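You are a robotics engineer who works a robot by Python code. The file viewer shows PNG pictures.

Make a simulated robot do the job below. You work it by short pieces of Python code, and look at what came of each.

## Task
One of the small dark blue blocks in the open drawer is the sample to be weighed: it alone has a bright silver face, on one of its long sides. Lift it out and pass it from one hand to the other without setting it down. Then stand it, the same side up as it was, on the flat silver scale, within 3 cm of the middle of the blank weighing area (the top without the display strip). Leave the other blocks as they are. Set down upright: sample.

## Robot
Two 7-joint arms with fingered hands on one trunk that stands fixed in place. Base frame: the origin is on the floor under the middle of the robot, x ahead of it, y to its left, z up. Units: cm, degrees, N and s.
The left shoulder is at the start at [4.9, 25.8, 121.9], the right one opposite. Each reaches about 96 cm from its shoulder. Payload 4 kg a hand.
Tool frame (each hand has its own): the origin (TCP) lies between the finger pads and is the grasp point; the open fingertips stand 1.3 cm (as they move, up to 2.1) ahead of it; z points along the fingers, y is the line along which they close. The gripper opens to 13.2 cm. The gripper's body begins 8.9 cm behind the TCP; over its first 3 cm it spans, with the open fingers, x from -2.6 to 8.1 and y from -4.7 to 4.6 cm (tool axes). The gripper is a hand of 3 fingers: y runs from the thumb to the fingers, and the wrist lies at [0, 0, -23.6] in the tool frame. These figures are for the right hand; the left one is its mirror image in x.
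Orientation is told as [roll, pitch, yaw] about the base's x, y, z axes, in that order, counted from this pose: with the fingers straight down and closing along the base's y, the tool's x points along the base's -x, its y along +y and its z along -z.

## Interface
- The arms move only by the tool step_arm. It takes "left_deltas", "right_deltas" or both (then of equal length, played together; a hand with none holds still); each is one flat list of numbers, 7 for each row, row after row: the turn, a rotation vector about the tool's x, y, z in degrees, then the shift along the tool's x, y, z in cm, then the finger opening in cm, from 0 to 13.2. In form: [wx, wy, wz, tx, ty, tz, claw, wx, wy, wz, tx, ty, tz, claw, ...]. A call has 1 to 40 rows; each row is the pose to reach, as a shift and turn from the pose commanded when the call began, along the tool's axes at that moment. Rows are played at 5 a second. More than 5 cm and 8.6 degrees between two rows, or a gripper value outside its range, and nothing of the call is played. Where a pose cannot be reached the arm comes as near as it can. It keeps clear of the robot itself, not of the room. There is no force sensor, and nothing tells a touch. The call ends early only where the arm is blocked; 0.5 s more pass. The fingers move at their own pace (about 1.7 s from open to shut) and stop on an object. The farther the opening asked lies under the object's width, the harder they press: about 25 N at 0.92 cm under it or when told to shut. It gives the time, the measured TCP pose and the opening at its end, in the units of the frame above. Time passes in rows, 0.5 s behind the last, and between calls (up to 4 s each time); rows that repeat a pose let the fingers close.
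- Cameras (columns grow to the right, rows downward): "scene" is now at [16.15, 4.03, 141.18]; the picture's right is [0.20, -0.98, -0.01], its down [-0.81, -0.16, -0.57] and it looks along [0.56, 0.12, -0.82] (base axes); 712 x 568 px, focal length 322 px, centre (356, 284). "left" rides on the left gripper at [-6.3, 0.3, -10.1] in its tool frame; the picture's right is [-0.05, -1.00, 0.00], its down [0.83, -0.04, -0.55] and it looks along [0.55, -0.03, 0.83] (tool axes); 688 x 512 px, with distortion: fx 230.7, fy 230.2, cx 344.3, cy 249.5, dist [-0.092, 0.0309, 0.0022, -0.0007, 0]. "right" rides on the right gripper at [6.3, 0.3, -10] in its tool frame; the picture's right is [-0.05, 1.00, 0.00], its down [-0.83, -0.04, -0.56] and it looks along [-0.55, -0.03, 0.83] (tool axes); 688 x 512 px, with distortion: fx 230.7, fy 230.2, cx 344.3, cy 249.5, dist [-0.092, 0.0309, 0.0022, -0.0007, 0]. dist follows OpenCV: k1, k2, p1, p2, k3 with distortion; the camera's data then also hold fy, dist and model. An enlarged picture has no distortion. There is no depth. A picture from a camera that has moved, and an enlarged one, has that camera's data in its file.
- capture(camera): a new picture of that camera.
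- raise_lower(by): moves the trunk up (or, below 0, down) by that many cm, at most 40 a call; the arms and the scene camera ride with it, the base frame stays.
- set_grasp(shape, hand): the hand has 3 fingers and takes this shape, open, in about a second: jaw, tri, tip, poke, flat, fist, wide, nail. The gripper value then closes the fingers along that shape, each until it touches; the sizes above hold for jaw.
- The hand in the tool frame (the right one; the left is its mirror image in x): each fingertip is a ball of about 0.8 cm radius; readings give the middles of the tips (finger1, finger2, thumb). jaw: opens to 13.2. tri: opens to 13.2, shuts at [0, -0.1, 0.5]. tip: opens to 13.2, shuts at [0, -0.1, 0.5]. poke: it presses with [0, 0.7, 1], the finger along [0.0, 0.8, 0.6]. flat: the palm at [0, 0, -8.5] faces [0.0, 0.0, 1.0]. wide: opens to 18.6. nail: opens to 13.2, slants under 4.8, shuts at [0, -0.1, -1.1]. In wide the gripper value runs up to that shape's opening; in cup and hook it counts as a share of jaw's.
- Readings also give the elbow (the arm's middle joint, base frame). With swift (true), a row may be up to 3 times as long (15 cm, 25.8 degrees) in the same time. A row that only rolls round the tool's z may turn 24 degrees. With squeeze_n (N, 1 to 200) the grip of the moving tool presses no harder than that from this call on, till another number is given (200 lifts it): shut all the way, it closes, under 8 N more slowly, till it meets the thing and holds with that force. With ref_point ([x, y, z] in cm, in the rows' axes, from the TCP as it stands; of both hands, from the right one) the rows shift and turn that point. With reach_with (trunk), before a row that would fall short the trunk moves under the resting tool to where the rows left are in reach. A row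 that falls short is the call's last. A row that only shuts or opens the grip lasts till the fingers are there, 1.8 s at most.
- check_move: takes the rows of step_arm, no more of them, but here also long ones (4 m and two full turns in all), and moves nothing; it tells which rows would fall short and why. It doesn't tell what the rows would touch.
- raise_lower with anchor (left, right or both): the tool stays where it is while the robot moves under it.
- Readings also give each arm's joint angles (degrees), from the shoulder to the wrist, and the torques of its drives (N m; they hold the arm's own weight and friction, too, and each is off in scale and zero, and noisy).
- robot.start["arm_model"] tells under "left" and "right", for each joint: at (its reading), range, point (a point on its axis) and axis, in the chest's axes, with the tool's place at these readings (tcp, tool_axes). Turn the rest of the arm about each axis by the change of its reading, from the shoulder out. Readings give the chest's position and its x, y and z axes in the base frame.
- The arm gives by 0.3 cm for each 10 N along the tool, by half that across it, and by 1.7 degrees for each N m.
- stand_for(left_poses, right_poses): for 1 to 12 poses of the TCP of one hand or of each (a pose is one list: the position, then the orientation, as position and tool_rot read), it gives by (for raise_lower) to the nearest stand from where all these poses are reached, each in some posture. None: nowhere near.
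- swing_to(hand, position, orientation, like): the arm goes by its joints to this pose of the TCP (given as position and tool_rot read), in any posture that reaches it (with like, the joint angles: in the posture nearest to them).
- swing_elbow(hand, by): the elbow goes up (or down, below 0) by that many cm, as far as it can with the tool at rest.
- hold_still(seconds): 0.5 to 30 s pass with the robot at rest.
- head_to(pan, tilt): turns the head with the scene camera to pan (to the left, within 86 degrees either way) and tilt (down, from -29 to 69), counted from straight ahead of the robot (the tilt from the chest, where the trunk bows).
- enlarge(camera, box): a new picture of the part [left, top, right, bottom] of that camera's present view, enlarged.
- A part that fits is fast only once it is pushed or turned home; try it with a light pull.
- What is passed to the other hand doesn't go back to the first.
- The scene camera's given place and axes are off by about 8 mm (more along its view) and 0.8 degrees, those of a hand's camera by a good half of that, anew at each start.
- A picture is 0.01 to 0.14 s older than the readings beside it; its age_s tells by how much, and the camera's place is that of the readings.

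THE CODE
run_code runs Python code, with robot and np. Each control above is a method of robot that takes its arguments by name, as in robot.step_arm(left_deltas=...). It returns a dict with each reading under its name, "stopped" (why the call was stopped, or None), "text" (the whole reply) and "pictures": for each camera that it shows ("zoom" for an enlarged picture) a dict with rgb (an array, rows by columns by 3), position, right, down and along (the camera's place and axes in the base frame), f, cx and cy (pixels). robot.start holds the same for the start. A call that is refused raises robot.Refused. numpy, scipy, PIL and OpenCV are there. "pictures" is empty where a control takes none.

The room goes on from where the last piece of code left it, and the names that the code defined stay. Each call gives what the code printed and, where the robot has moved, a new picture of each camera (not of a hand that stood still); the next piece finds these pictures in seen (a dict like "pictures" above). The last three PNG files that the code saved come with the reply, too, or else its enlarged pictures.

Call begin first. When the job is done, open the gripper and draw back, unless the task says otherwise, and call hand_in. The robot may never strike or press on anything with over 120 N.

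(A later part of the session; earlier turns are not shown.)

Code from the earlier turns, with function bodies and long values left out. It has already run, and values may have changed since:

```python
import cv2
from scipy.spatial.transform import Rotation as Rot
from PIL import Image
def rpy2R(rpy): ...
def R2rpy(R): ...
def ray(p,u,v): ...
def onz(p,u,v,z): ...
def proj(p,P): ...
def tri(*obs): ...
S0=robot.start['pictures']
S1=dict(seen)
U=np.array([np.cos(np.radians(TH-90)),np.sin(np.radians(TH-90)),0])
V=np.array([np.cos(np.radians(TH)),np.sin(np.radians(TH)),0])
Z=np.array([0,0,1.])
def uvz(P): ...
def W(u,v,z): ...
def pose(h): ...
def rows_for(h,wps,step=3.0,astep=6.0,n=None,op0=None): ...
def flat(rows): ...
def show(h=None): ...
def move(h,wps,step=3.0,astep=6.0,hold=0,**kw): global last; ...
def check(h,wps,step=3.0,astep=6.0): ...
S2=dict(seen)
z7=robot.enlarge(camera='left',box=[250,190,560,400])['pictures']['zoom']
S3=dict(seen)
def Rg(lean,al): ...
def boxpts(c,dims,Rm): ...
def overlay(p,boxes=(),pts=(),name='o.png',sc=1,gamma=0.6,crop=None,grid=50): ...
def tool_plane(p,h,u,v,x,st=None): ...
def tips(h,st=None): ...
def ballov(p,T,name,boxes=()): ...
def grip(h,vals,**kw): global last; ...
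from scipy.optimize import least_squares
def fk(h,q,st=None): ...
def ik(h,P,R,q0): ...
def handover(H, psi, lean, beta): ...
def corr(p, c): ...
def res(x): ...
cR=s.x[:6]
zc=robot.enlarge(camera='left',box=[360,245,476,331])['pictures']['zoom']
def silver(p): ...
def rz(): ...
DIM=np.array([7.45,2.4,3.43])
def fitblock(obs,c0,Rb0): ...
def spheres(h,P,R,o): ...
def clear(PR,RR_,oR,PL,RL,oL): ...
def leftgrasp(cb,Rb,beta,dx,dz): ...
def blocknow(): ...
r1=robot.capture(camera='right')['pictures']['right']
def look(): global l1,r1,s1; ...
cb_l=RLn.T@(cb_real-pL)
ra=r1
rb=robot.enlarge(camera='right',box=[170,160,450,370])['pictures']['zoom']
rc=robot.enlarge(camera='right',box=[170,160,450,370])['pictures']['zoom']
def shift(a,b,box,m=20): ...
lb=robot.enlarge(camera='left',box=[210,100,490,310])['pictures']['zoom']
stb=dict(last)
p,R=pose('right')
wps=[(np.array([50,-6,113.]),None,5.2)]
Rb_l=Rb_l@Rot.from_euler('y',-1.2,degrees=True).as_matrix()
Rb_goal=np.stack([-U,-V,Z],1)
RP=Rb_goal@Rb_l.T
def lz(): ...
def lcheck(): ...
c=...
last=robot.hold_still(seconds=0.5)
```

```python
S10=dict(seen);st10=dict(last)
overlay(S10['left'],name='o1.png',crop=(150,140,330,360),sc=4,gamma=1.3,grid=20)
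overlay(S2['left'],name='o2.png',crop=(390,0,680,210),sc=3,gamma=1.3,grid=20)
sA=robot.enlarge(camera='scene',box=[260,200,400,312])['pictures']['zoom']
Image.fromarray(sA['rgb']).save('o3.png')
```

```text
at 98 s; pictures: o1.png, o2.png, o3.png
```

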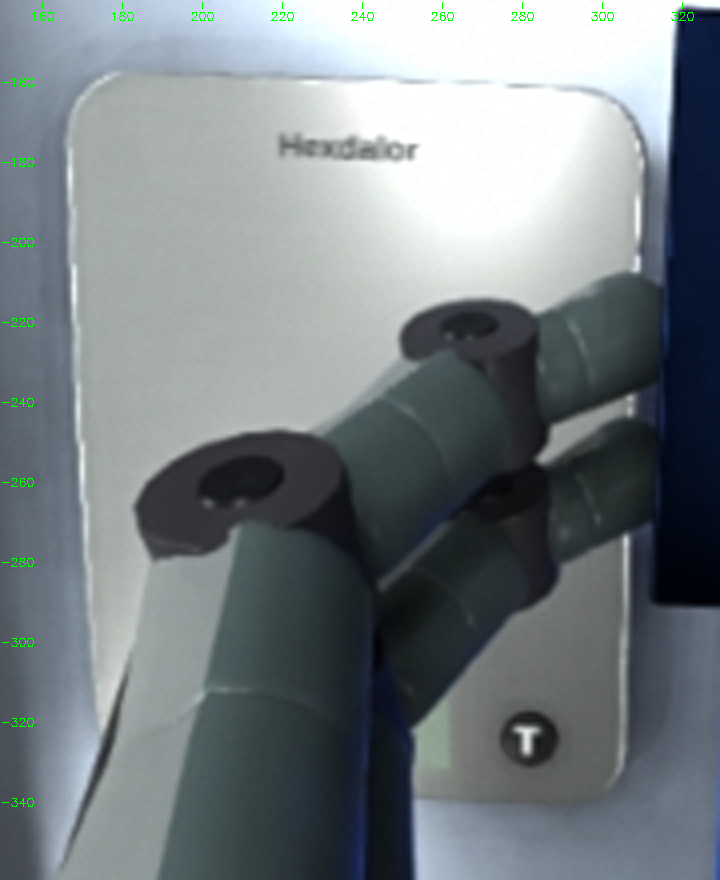

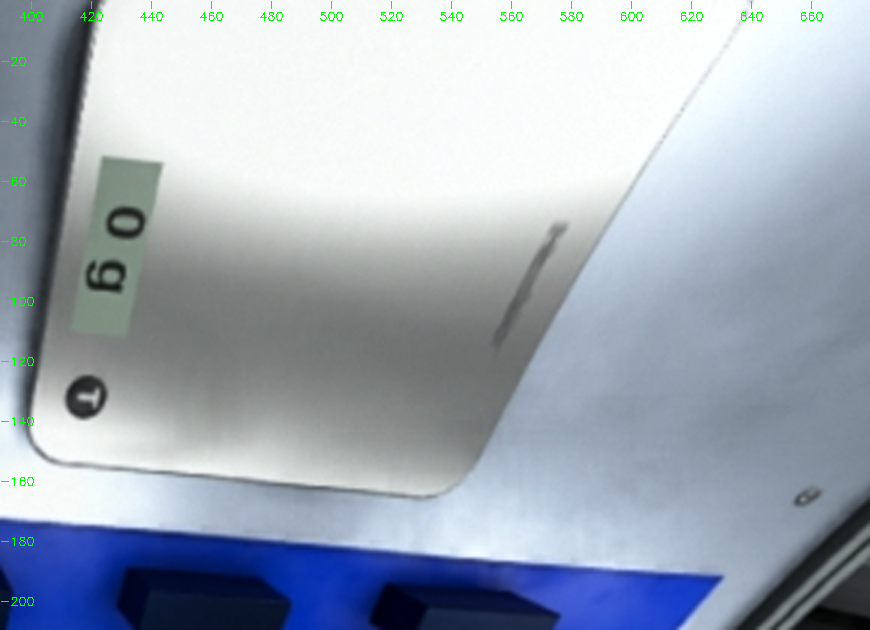

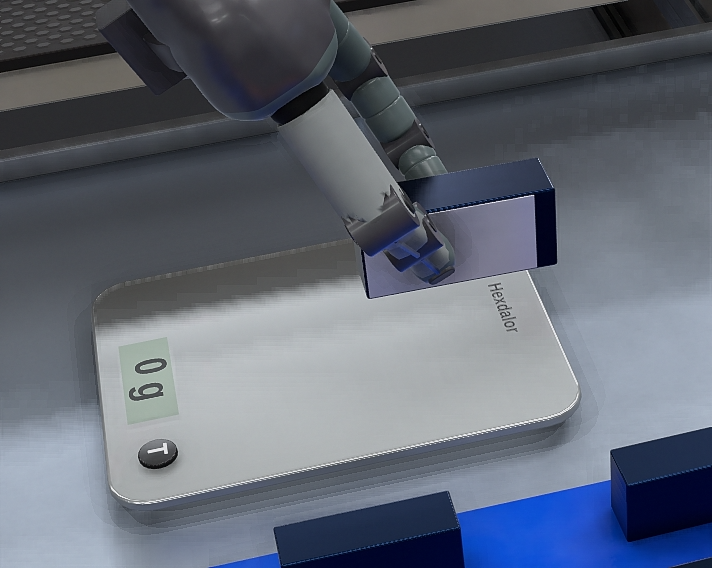

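```python
L0,L2,L3,L10=S0['left'],S2['left'],S3['left'],S10['left']
obsL={'T':[(L0,309,65),(L2,418.3,132),(L10,281.7,324)],
'text':[(L2,565.5,95),(L10,236.5,176.5)],
'matBR':[(L2,630,191.5),(L3,485,103),(L10,348,8)],
'matFR':[(L10,661,21),(zc,349,348)],
'dispFL':[(L2,413,110.5),(L10,261.5,331.5),(L0,284.5,53)],
'screw':[(L2,658.5,165),(L3,503,64)],
'fallen farR':[(zc,428,281)],'fallen farL':[(zc,373,222)],'fallen nearR':[(zc,240,388)]}
known={'fallen farR':[55.31,-1.08,92.67],'fallen farL':[55.27,2.34,92.64],'fallen nearR':[47.88,-1.21,92.57],'matFR':[50.94,-4.75,90.2]}
keys=list(obsL)
X0=np.array([known[k] if k in known else tri(*obsL[k])[0] for k in keys])
pB,RB_=np.array(stb['left_position']),rpy2R(stb['left_tool_rot'])
def held(st):
    p=np.array(st['left_position']);R=rpy2R(st['left_tool_rot']);return p+R@cb_l,R@Rb_l
cbB,RbB=held(stb)
bobs=[((-1,-1,1),(269,114)),((-1,1,1),(383,120)),((1,-1,1),(258,464)),((1,1,1),(363,466))]
def res(x):
    c=x[:6];X=x[6:].reshape(-1,3);r=[c[:3]/0.5,c[3:]/0.45]
    for k,P in zip(keys,X):
        for p,u,v in obsL[k]: r.append((proj(corr(p,c),P)[0]-[u,v])/(1.5*p['f']/230))
        if k in known: r.append((P-known[k])/0.3)
    for sg,uv in bobs: r.append((proj(corr(lb,c),cbB+RbB@(np.array(sg)*DIM/2))[0]-uv)/8.)
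    return np.concatenate(r)
s=least_squares(res,np.r_[np.zeros(6),X0.ravel()],loss='soft_l1');cL=s.x[:6];print(cL,s.cost,np.abs(s.fun).max(),s.fun[-8:])
for k,P in zip(keys,s.x[6:].reshape(-1,3)): print(k,uvz(P))
zs=np.mean([s.x[6:].reshape(-1,3)[keys.index(k)][2] for k in('text','dispFL')]);print(zs)
Lc=corr(L10,cL);L2c=corr(L2,cL)
for nm,p_,uv in [('right edge',Lc,(240,159)),('back edge',Lc,(167,200)),('back edge',Lc,(172,290)),('front edge',Lc,(310,200)),('front edge',Lc,(306,310)),('left edge',Lc,(275,339.5)),('disp inner',L2c,(444,54)),('disp inner',L2c,(432,112)),('left edge',L2c,(410,70)),('right edge',L2c,(590,74))]:
    print(nm,uvz(onz(p_,*uv,zs)))
# bench front top edge: seen in the left camera now, and in the scene
for z in (100,103,106,109): print(z,uvz(onz(Lc,38,330,z)),uvz(onz(S10['scene'],300,207,z)),uvz(onz(corr(S10['right'],cR),248,88,z)))
```

```text
[-0.08 -0.01  0.26  0.26  0.06 -1.04] 4.532198614803477 2.3066653996622586 [-0.41 -0.37  0.1  -0.25 -0.33  0.29  0.05  0.52]
T [ 2.16 74.57 92.14]
text [19.75 80.08 92.23]
matBR [39.97 68.1  90.4 ]
matFR [39.74 32.17 90.36]
dispFL [ 1.04 77.02 92.09]
screw [40.65 72.12 90.28]
fallen farR [40.2  37.85 92.7 ]
fallen farL [37.81 40.26 92.69]
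fallen nearR [35.08 32.59 92.64]
92.15839112981669
right edge [21.69 79.63 92.16]
back edge [16.82 88.34 92.16]
back edge [ 5.9  88.31 92.16]
front edge [17.36 71.52 92.16]
front edge [ 4.15 71.67 92.16]
left edge [ 0.05 75.5  92.16]
disp inner [ 3.46 83.03 92.16]
disp inner [ 3.45 77.05 92.16]
left edge [-0.17 81.25 92.16]
right edge [21.37 82.15 92.16]
100 [  4.61  94.39 100.  ] [  7.8   97.46 100.  ] [ 46.08  93.79 100.  ]
103 [  6.34  90.25 103.  ] [  7.69  91.88 103.  ] [ 47.12  83.42 103.  ]
106 [  8.06  86.11 106.  ] [  7.58  86.29 106.  ] [ 48.16  73.04 106.  ]
109 [  9.79  81.98 109.  ] [  7.46  80.71 109.  ] [ 49.21  62.67 109.  ]
at 98 s; pictures: none, as the robot has not moved
```

```python
bs=robot.enlarge(camera='scene',box=[380,150,470,222])['pictures']['zoom']
br=robot.enlarge(camera='right',box=[180,30,330,142])['pictures']['zoom']
```

```text
at 98 s; pictures: 163_zoom.png, 164_zoom.png
```

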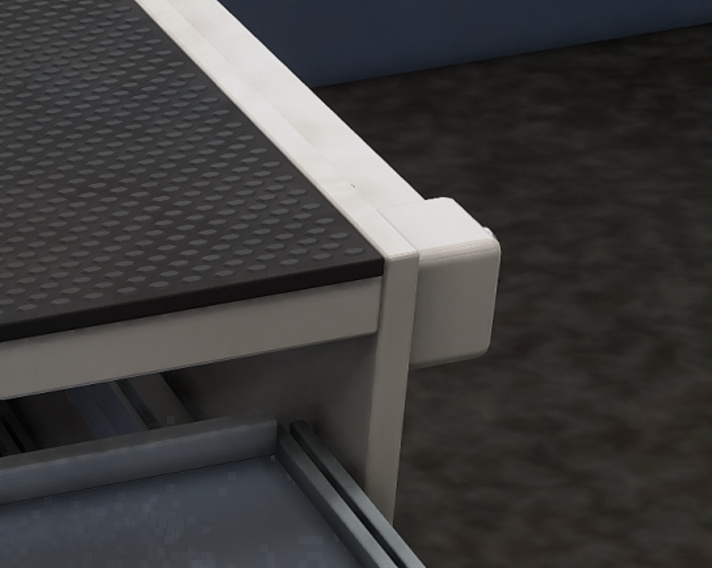

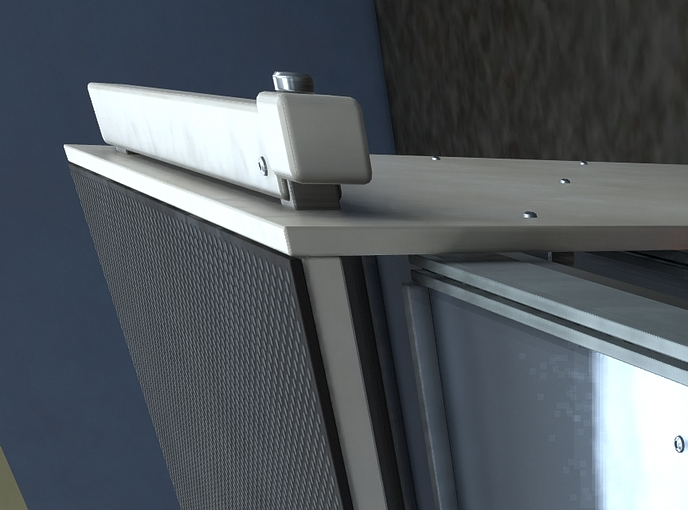

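```python
X,e=tri((bs,417,253),(corr(br,cR),286,227));print('bench corner',uvz(X),e)
X,e=tri((bs,384,260),(corr(br,cR),291,257));print('bench corner',uvz(X),e)
cb_goal=W(13.0,79.95,92.16+DIM[2]/2)
Pp=cb_goal-RP@cb_l;print(Pp,uvz(Pp))
c=check('left',[(Pp+[0,0,7],RP,0),(Pp,RP,0)],step=1.0)
a,ra_=spheres('left',Pp,RP,2.2);print('max v',((a@V)+ra_).max(),'min z',(a[:,2]-ra_).min())
```

```text
bench corner [47.33 98.97 99.98] [0.01, 0.01]
bench corner [ 45.94  98.78 100.07] [0.04, 0.04]
[64.31 48.91 94.14] [11.73 79.95 94.14]
every row is in reach
left fingertips at the last pose, as now bent (base frame): [[66.4, 49.2, 94.2], [64.9, 50.8, 93.2], [63.1, 47.5, 93.9]]
max v 85.44698453733322 min z 92.29970443091936
at 98 s; pictures: scene
```

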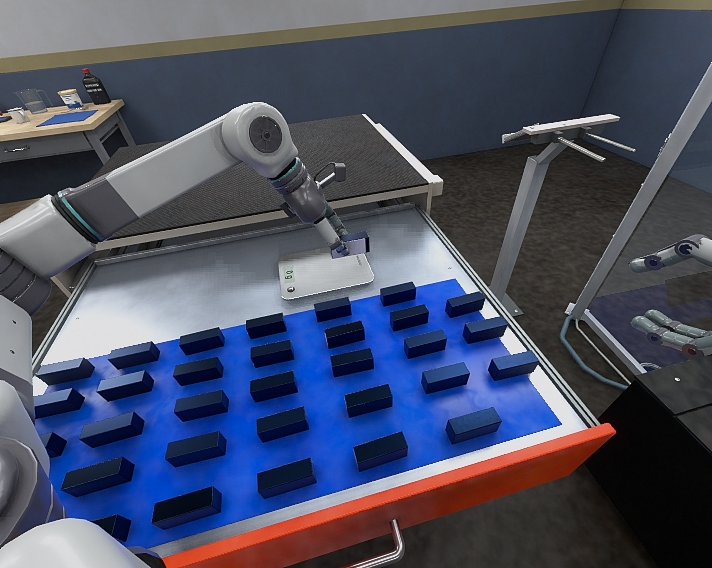

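```python
move('left',[(Pp+[0,0,7],RP,0)],step=1.0,hold=2);g=lcheck()
move('left',[(Pp+[0,0,1.2],RP,0)],step=0.7,hold=3)
cbn,Rbn=held(last);print(uvz(cbn),Rbn)
lq=robot.enlarge(camera='left',box=[150,40,550,440])['pictures']['zoom']
sq=robot.enlarge(camera='scene',box=[270,220,385,312])['pictures']['zoom']
rq=robot.enlarge(camera='right',box=[260,175,375,270])['pictures']['zoom']
```

```text
stopped: None | 
left pos [64.35, 48.71, 101.11] uvz [ 11.9   79.83 101.11] rot [-0.6, -25.9, -44.6] open 2.07 
  q [79.8, 71.9, -67.8, 73.0, -78.7, 75.7, -136.7] elbow [17.72, 56.9, 119.53]
block shift (2, 0, 0.87) (-1, 0, 0.89)
stopped: None | 
left pos [64.09, 48.95, 95.52] uvz [11.54 79.81 95.52] rot [-0.2, -25.9, -43.8] open 2.07 
  q [73.6, 72.2, -68.7, 73.1, -78.1, 68.6, -138.2] elbow [17.29, 57.39, 118.27]
[12.81 79.83 95.26] [[-0.72 -0.7  -0.  ]
 [ 0.7  -0.72 -0.  ]
 [ 0.   -0.    1.  ]]
at 103 s; pictures: scene, left, 170_zoom.png, 171_zoom.png, 172_zoom.png
```

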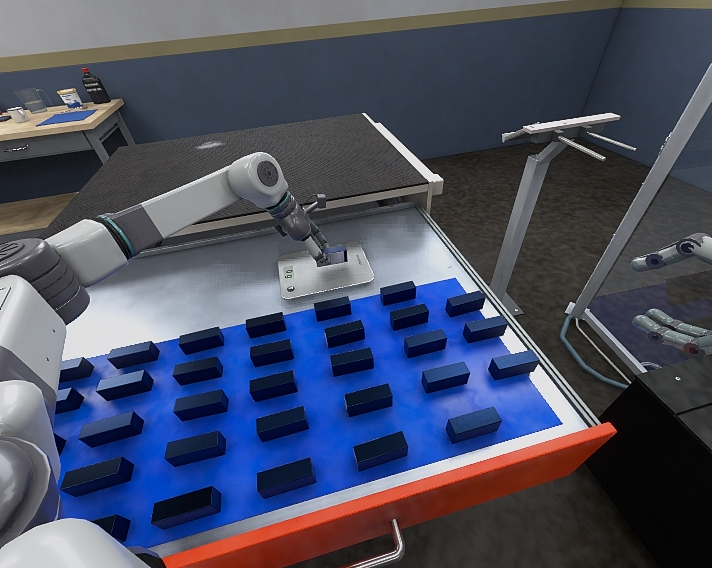

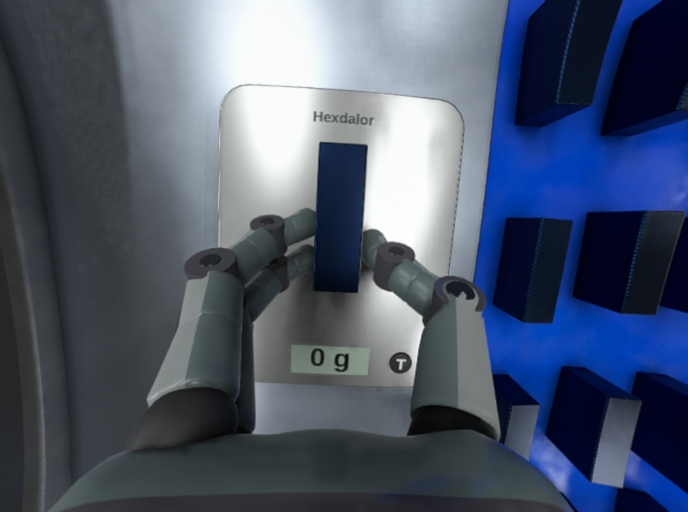

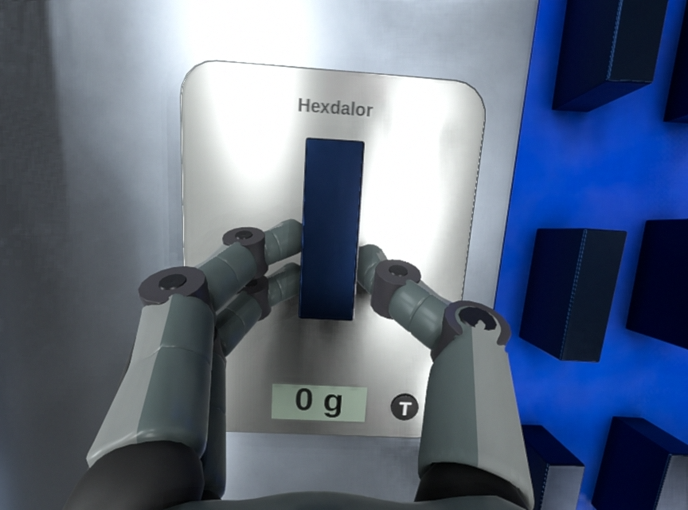

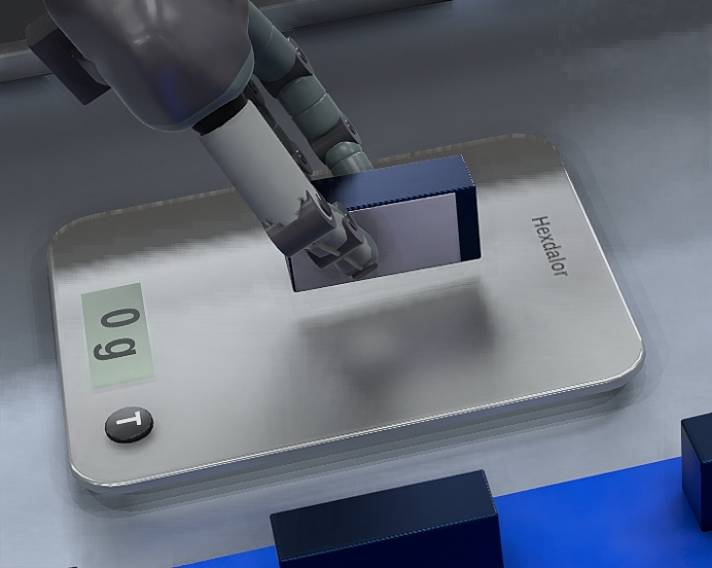

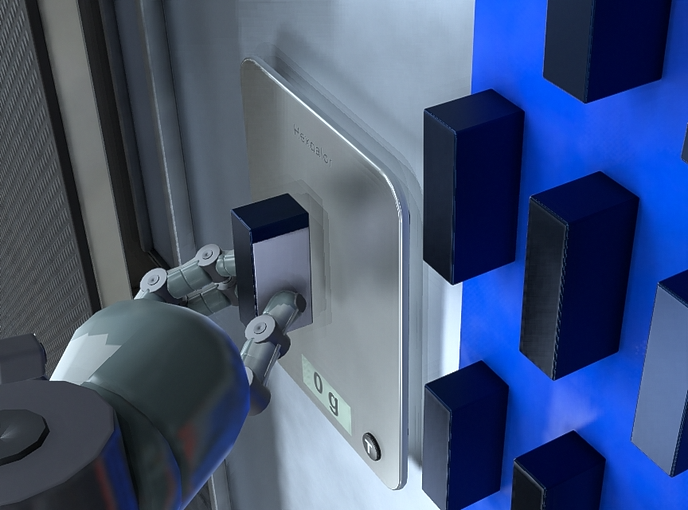

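```python
def nudge(h,d,o,n=2,hold=2):
    global last
    _,R=pose(h);dt=R.T@np.array(d,float)
    rows=[[0,0,0]+list(dt*(i+1)/n)+[o] for i in range(n)];rows+=[rows[-1]]*hold
    last=robot.step_arm(**{h+'_deltas':flat(rows)});return last
def disp(p):
    pc=corr(p,cL)
    Q=proj(pc,[W(3.45,83.0,92.16),W(3.45,77.05,92.16),W(1.04,77.05,92.16),W(1.04,83.0,92.16)]).astype(np.float32)
    M=cv2.getPerspectiveTransform(Q,np.float32([[20,15],[200,15],[200,87],[20,87]]))
    return cv2.warpPerspective(p['rgb'],M,(220,102),flags=cv2.INTER_CUBIC)
d0=disp(robot.capture(camera='left')['pictures']['left']);strip=[d0]
tm=cv2.cvtColor(d0,cv2.COLOR_RGB2GRAY)[22:80,32:188]
for dz in (0.7,0.25,0.2,0.15,0.15,0.15,0.15):
    nudge('left',[0,0,-dz],0,n=2,hold=3)
    d=disp(robot.capture(camera='left')['pictures']['left']);strip.append(d)
    sc=cv2.matchTemplate(cv2.cvtColor(d,cv2.COLOR_RGB2GRAY),tm,cv2.TM_CCOEFF_NORMED).max()
    print(uvz(held(last)[0]),round(float(sc),3),last['left_opening'],last['stopped'])
    if sc<0.9: break
Image.fromarray(np.vstack(strip)).save('o1.png')
sq=robot.enlarge(camera='scene',box=[270,220,385,312])['pictures']['zoom'];Image.fromarray(sq['rgb']).save('o2.png')
rq=robot.enlarge(camera='right',box=[260,175,375,270])['pictures']['zoom'];Image.fromarray(rq['rgb']).save('o3.png')
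```

```text
[12.92 80.   94.44] 0.996 2.07 None
[12.77 80.   94.25] 0.994 2.07 None
[12.86 79.91 94.11] 0.994 2.07 None
[12.85 80.14 93.92] 0.742 2.07 None
at 108 s; pictures: scene, left, o1.png, o2.png, o3.png
```

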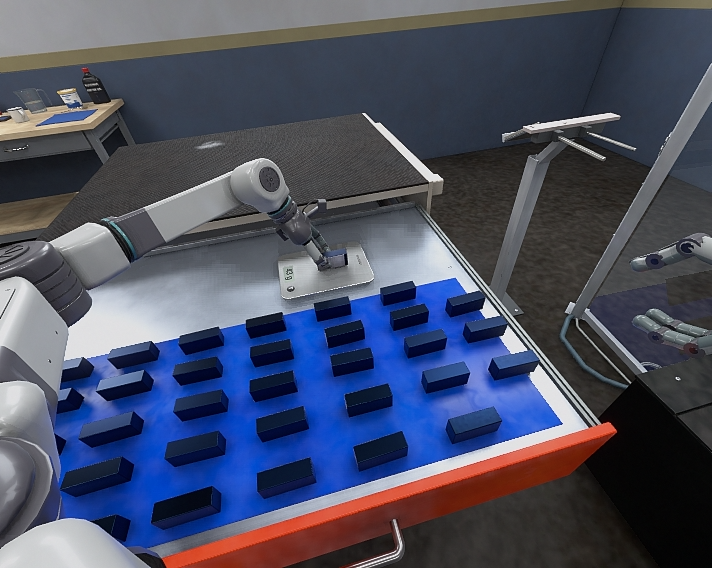

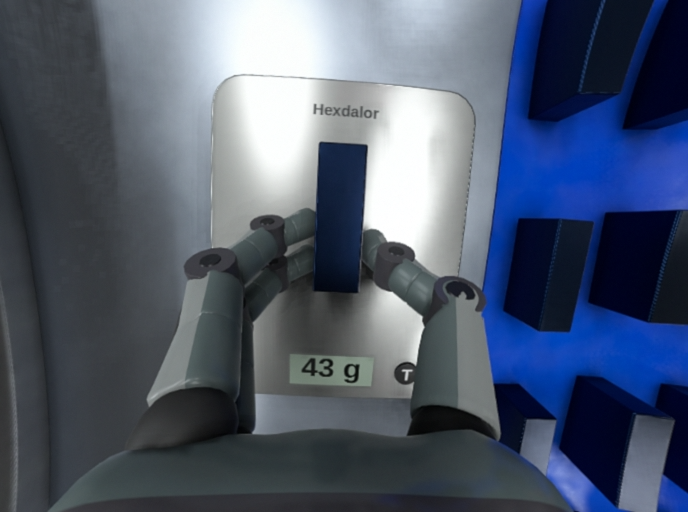

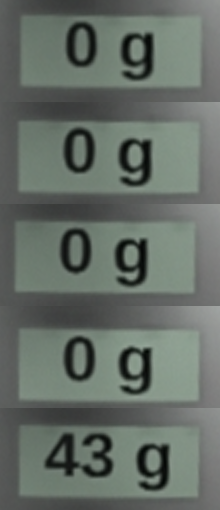

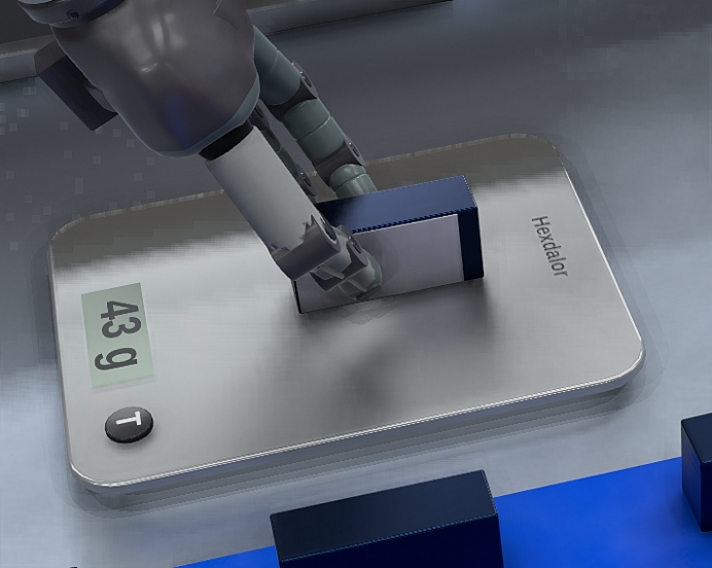

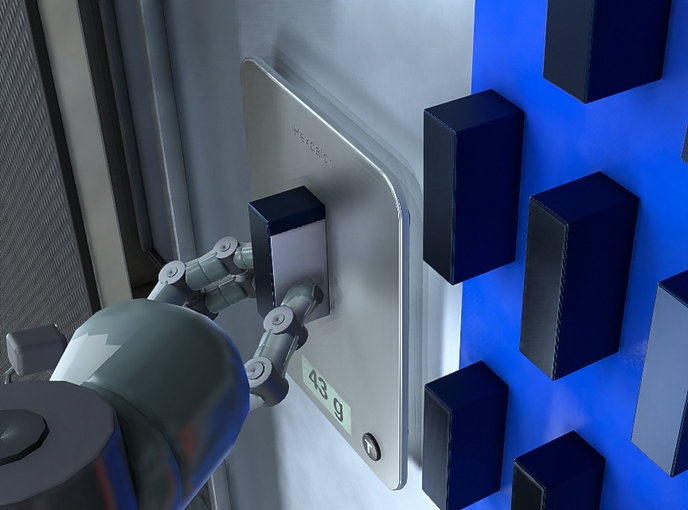

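```python
grip('left',[2.2,2.6,3.0,3.6,4.4,5.0,5.0])
sq=robot.enlarge(camera='scene',box=[270,220,385,312])['pictures']['zoom']
```

```text
stopped: None | 
left pos [64.31, 49.2, 94.17] uvz [11.52 80.15 94.17] rot [-0.2, -26.0, -43.8] open 4.95 
  q [72.4, 71.9, -68.8, 72.4, -77.8, 67.3, -139.1] elbow [17.33, 57.18, 117.89]
[[-1.23, 3.21, 0.54], [1.16, 3.28, 0.52], [-0.02, -3.35, 0.42]]
at 111 s; pictures: scene, left, 187_zoom.png
```

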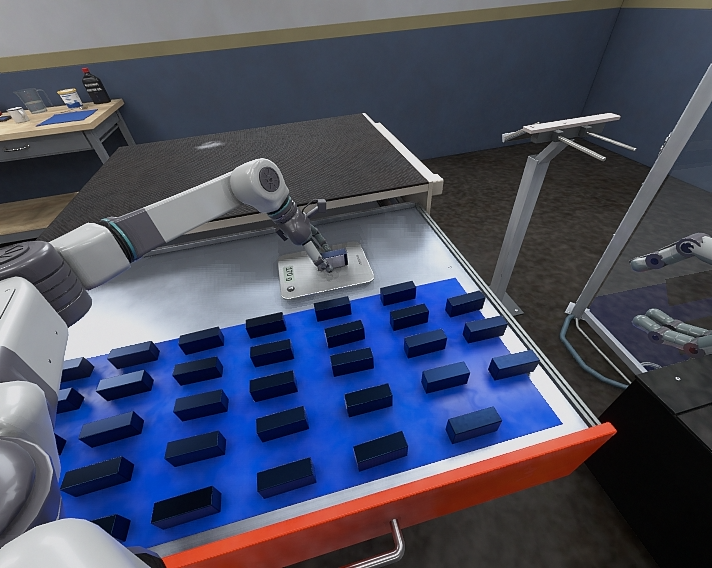

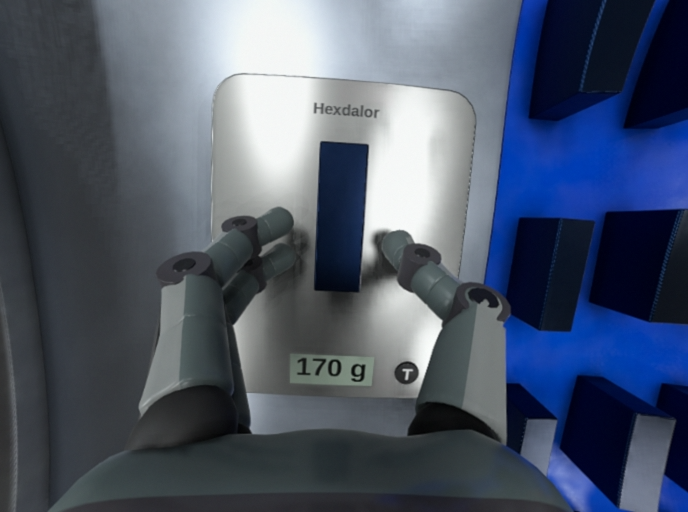

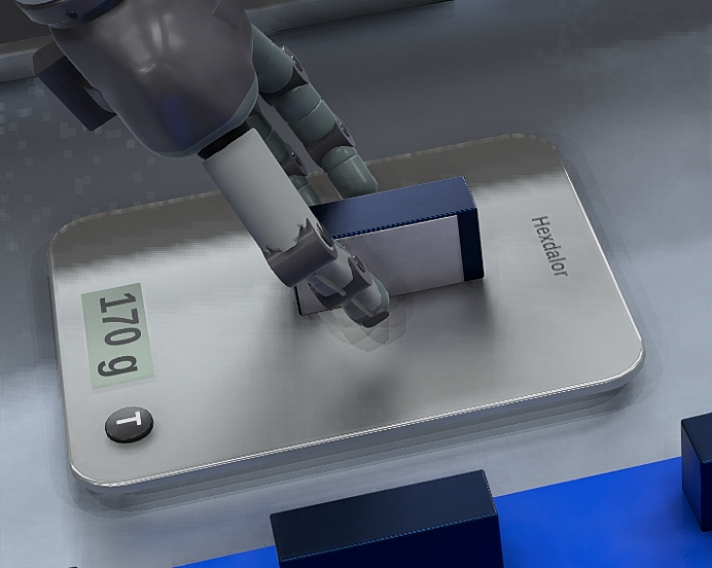

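```python
p,R=pose('left')
move('left',[(p+[0,0,5],None,5.0)],step=0.8)
p,R=pose('left')
move('left',[(p+[0,0,6],None,13.2)],step=1.5,hold=6)
grip('right',[13.2,13.2])
lf=robot.enlarge(camera='left',box=[220,120,470,350])['pictures']['zoom']
sq=robot.enlarge(camera='scene',box=[270,220,385,312])['pictures']['zoom']
```

```text
stopped: None | 
left pos [64.15, 49.16, 99.11] uvz [11.44 80.01 99.11] rot [-0.3, -25.9, -43.8] open 4.95 
  q [76.7, 72.4, -67.0, 73.4, -79.0, 73.0, -136.8] elbow [17.23, 57.25, 119.27]
stopped: None | 
left pos [64.16, 49.31, 105.22] uvz [ 11.34  80.12 105.22] rot [-0.3, -25.9, -43.8] open 13.19 
  q [82.1, 71.9, -64.7, 73.0, -80.4, 80.3, -134.6] elbow [18.15, 57.22, 120.68]
stopped: None | 
right pos [57.45, -5.58, 112.99] uvz [ 44.95  36.21 112.99] rot [-55.0, -0.3, 145.0] open 13.21 
  q [84.0, 62.5, -72.3, 133.2, 72.7, -44.8, -159.1] elbow [22.64, -54.81, 119.17]
[[1.26, 7.39, 0.41], [-1.21, 7.4, 0.45], [0.02, -7.49, 0.39]]
at 116 s; pictures: scene, right, left, 192_zoom.png, 193_zoom.png
```

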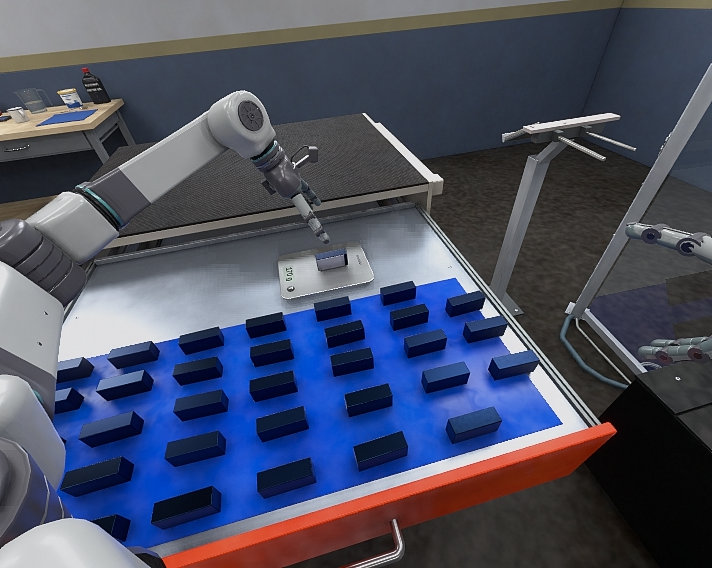

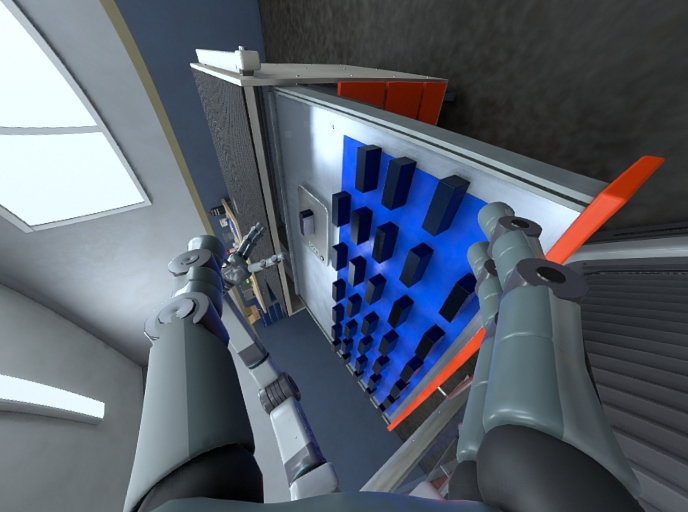

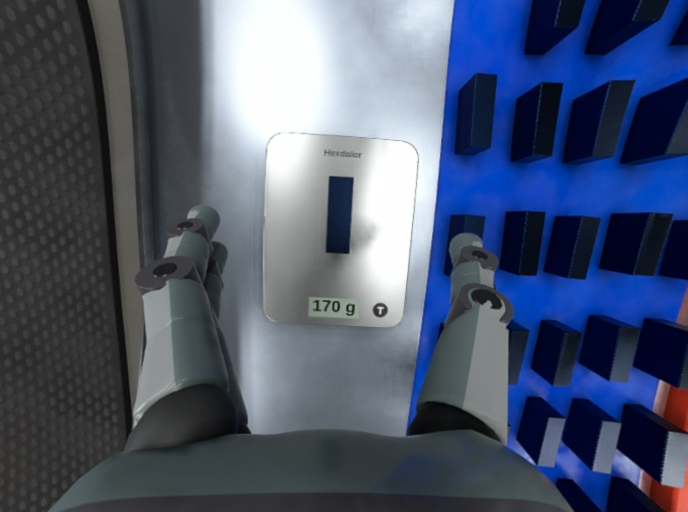

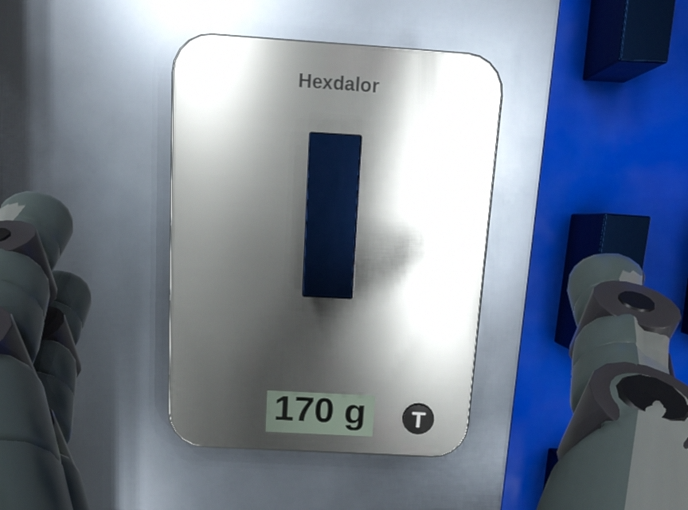

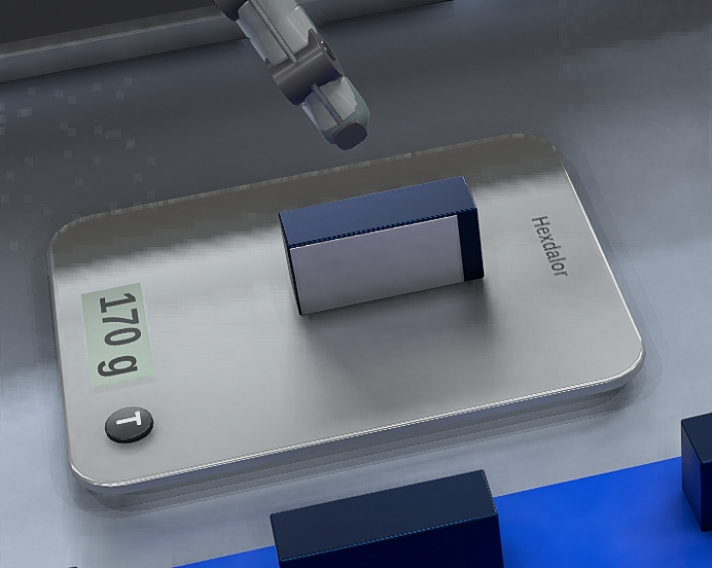

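```python
lfc=corr(lf,cL)
top=np.array([uvz(onz(lfc,u,v,92.16+3.43)) for u,v in [(310,132),(362,135),(352,298),(303,296)]]);print('sample middle',top.mean(0))
e_={k:uvz(onz(lfc,*uv,92.16)) for k,uv in {'far':(340,42),'back':(171,240),'front':(487,250),'disp':(322,392),'near':(315,452)}.items()};print(e_)
mid=np.array([(e_['far'][0]+e_['disp'][0])/2,(e_['back'][1]+e_['front'][1])/2]);print('blank middle',mid,'offset',np.linalg.norm(top.mean(0)[:2]-mid))
p,R=pose('left')
move('left',[(W(0,66,116),None,13.2)],step=2.5)
last=robot.head_to(pan=50,tilt=50);last=robot.hold_still(seconds=1)
fin=robot.capture(camera='scene')['pictures']['scene']
Image.fromarray(np.vstack([S1['scene']['rgb'][130:420,150:712],fin['rgb'][130:420,150:712]])).resize((843,870)).save('o1.png')
overlay(z7,name='o2.png',crop=(270,200,420,300),sc=5,grid=0)
```

```text
sample middle [12.89 79.99 95.59]
{'far': array([21.63, 79.98, 92.16]), 'back': array([11.3 , 88.34, 92.16]), 'front': array([11.61, 71.59, 92.16]), 'disp': array([ 3.35, 80.05, 92.16]), 'near': array([-0.17, 80.28, 92.16])}
blank middle [12.49 79.97] offset 0.40243940267023937
stopped: None | 
left pos [46.04, 47.06, 115.89] uvz [ -0.03  65.84 115.89] rot [-0.2, -25.9, -43.7] open 13.19 
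  q [83.2, 99.0, -56.8, 104.8, -68.5, 86.8, -124.4] elbow [2.66, 59.77, 124.44]
at 121 s; pictures: scene, left, o1.png, o2.png
```

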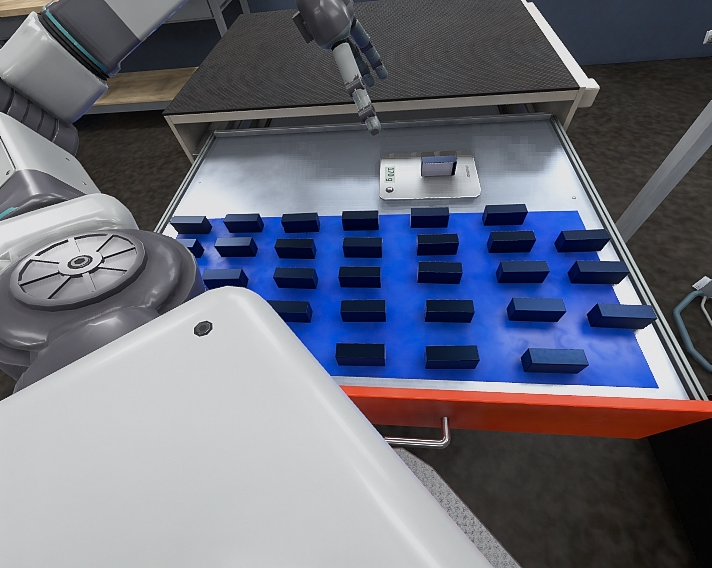

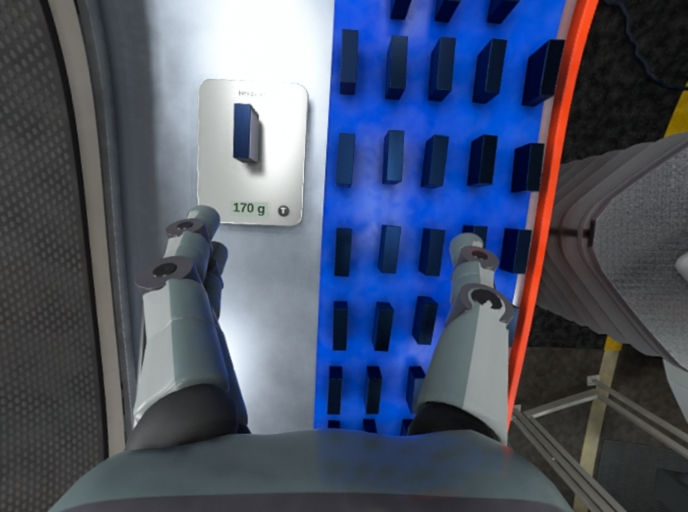

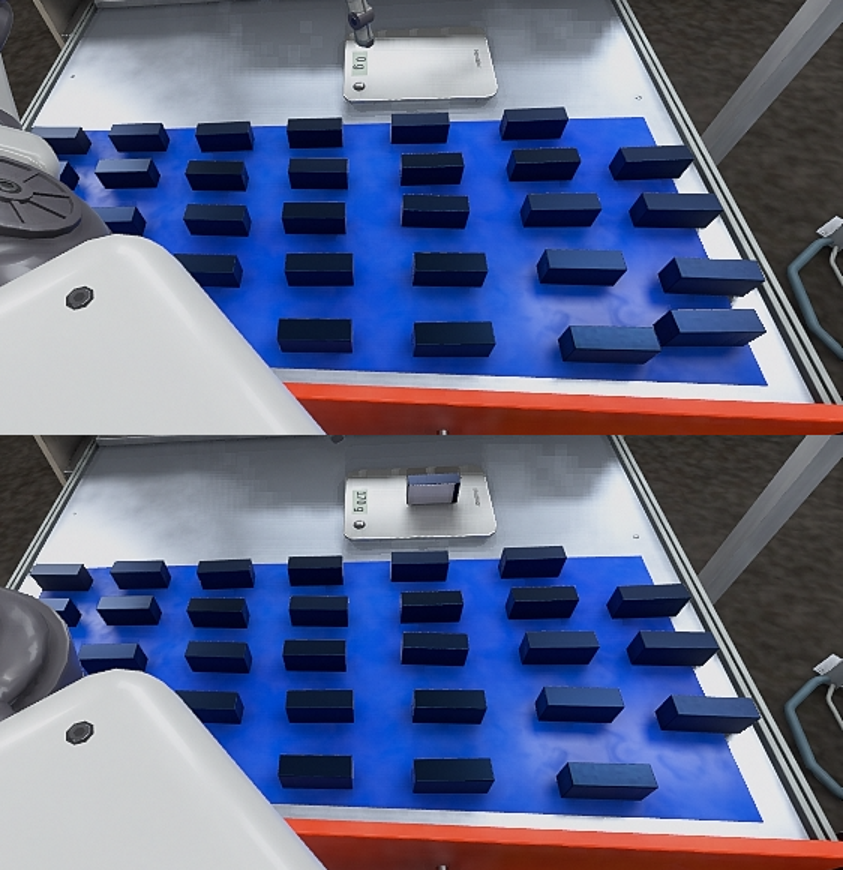

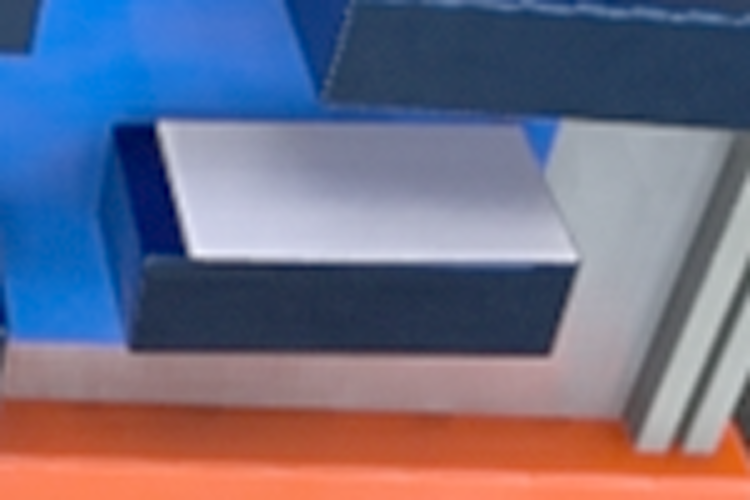

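Request:
hand_in()

```text
Handed in.
```

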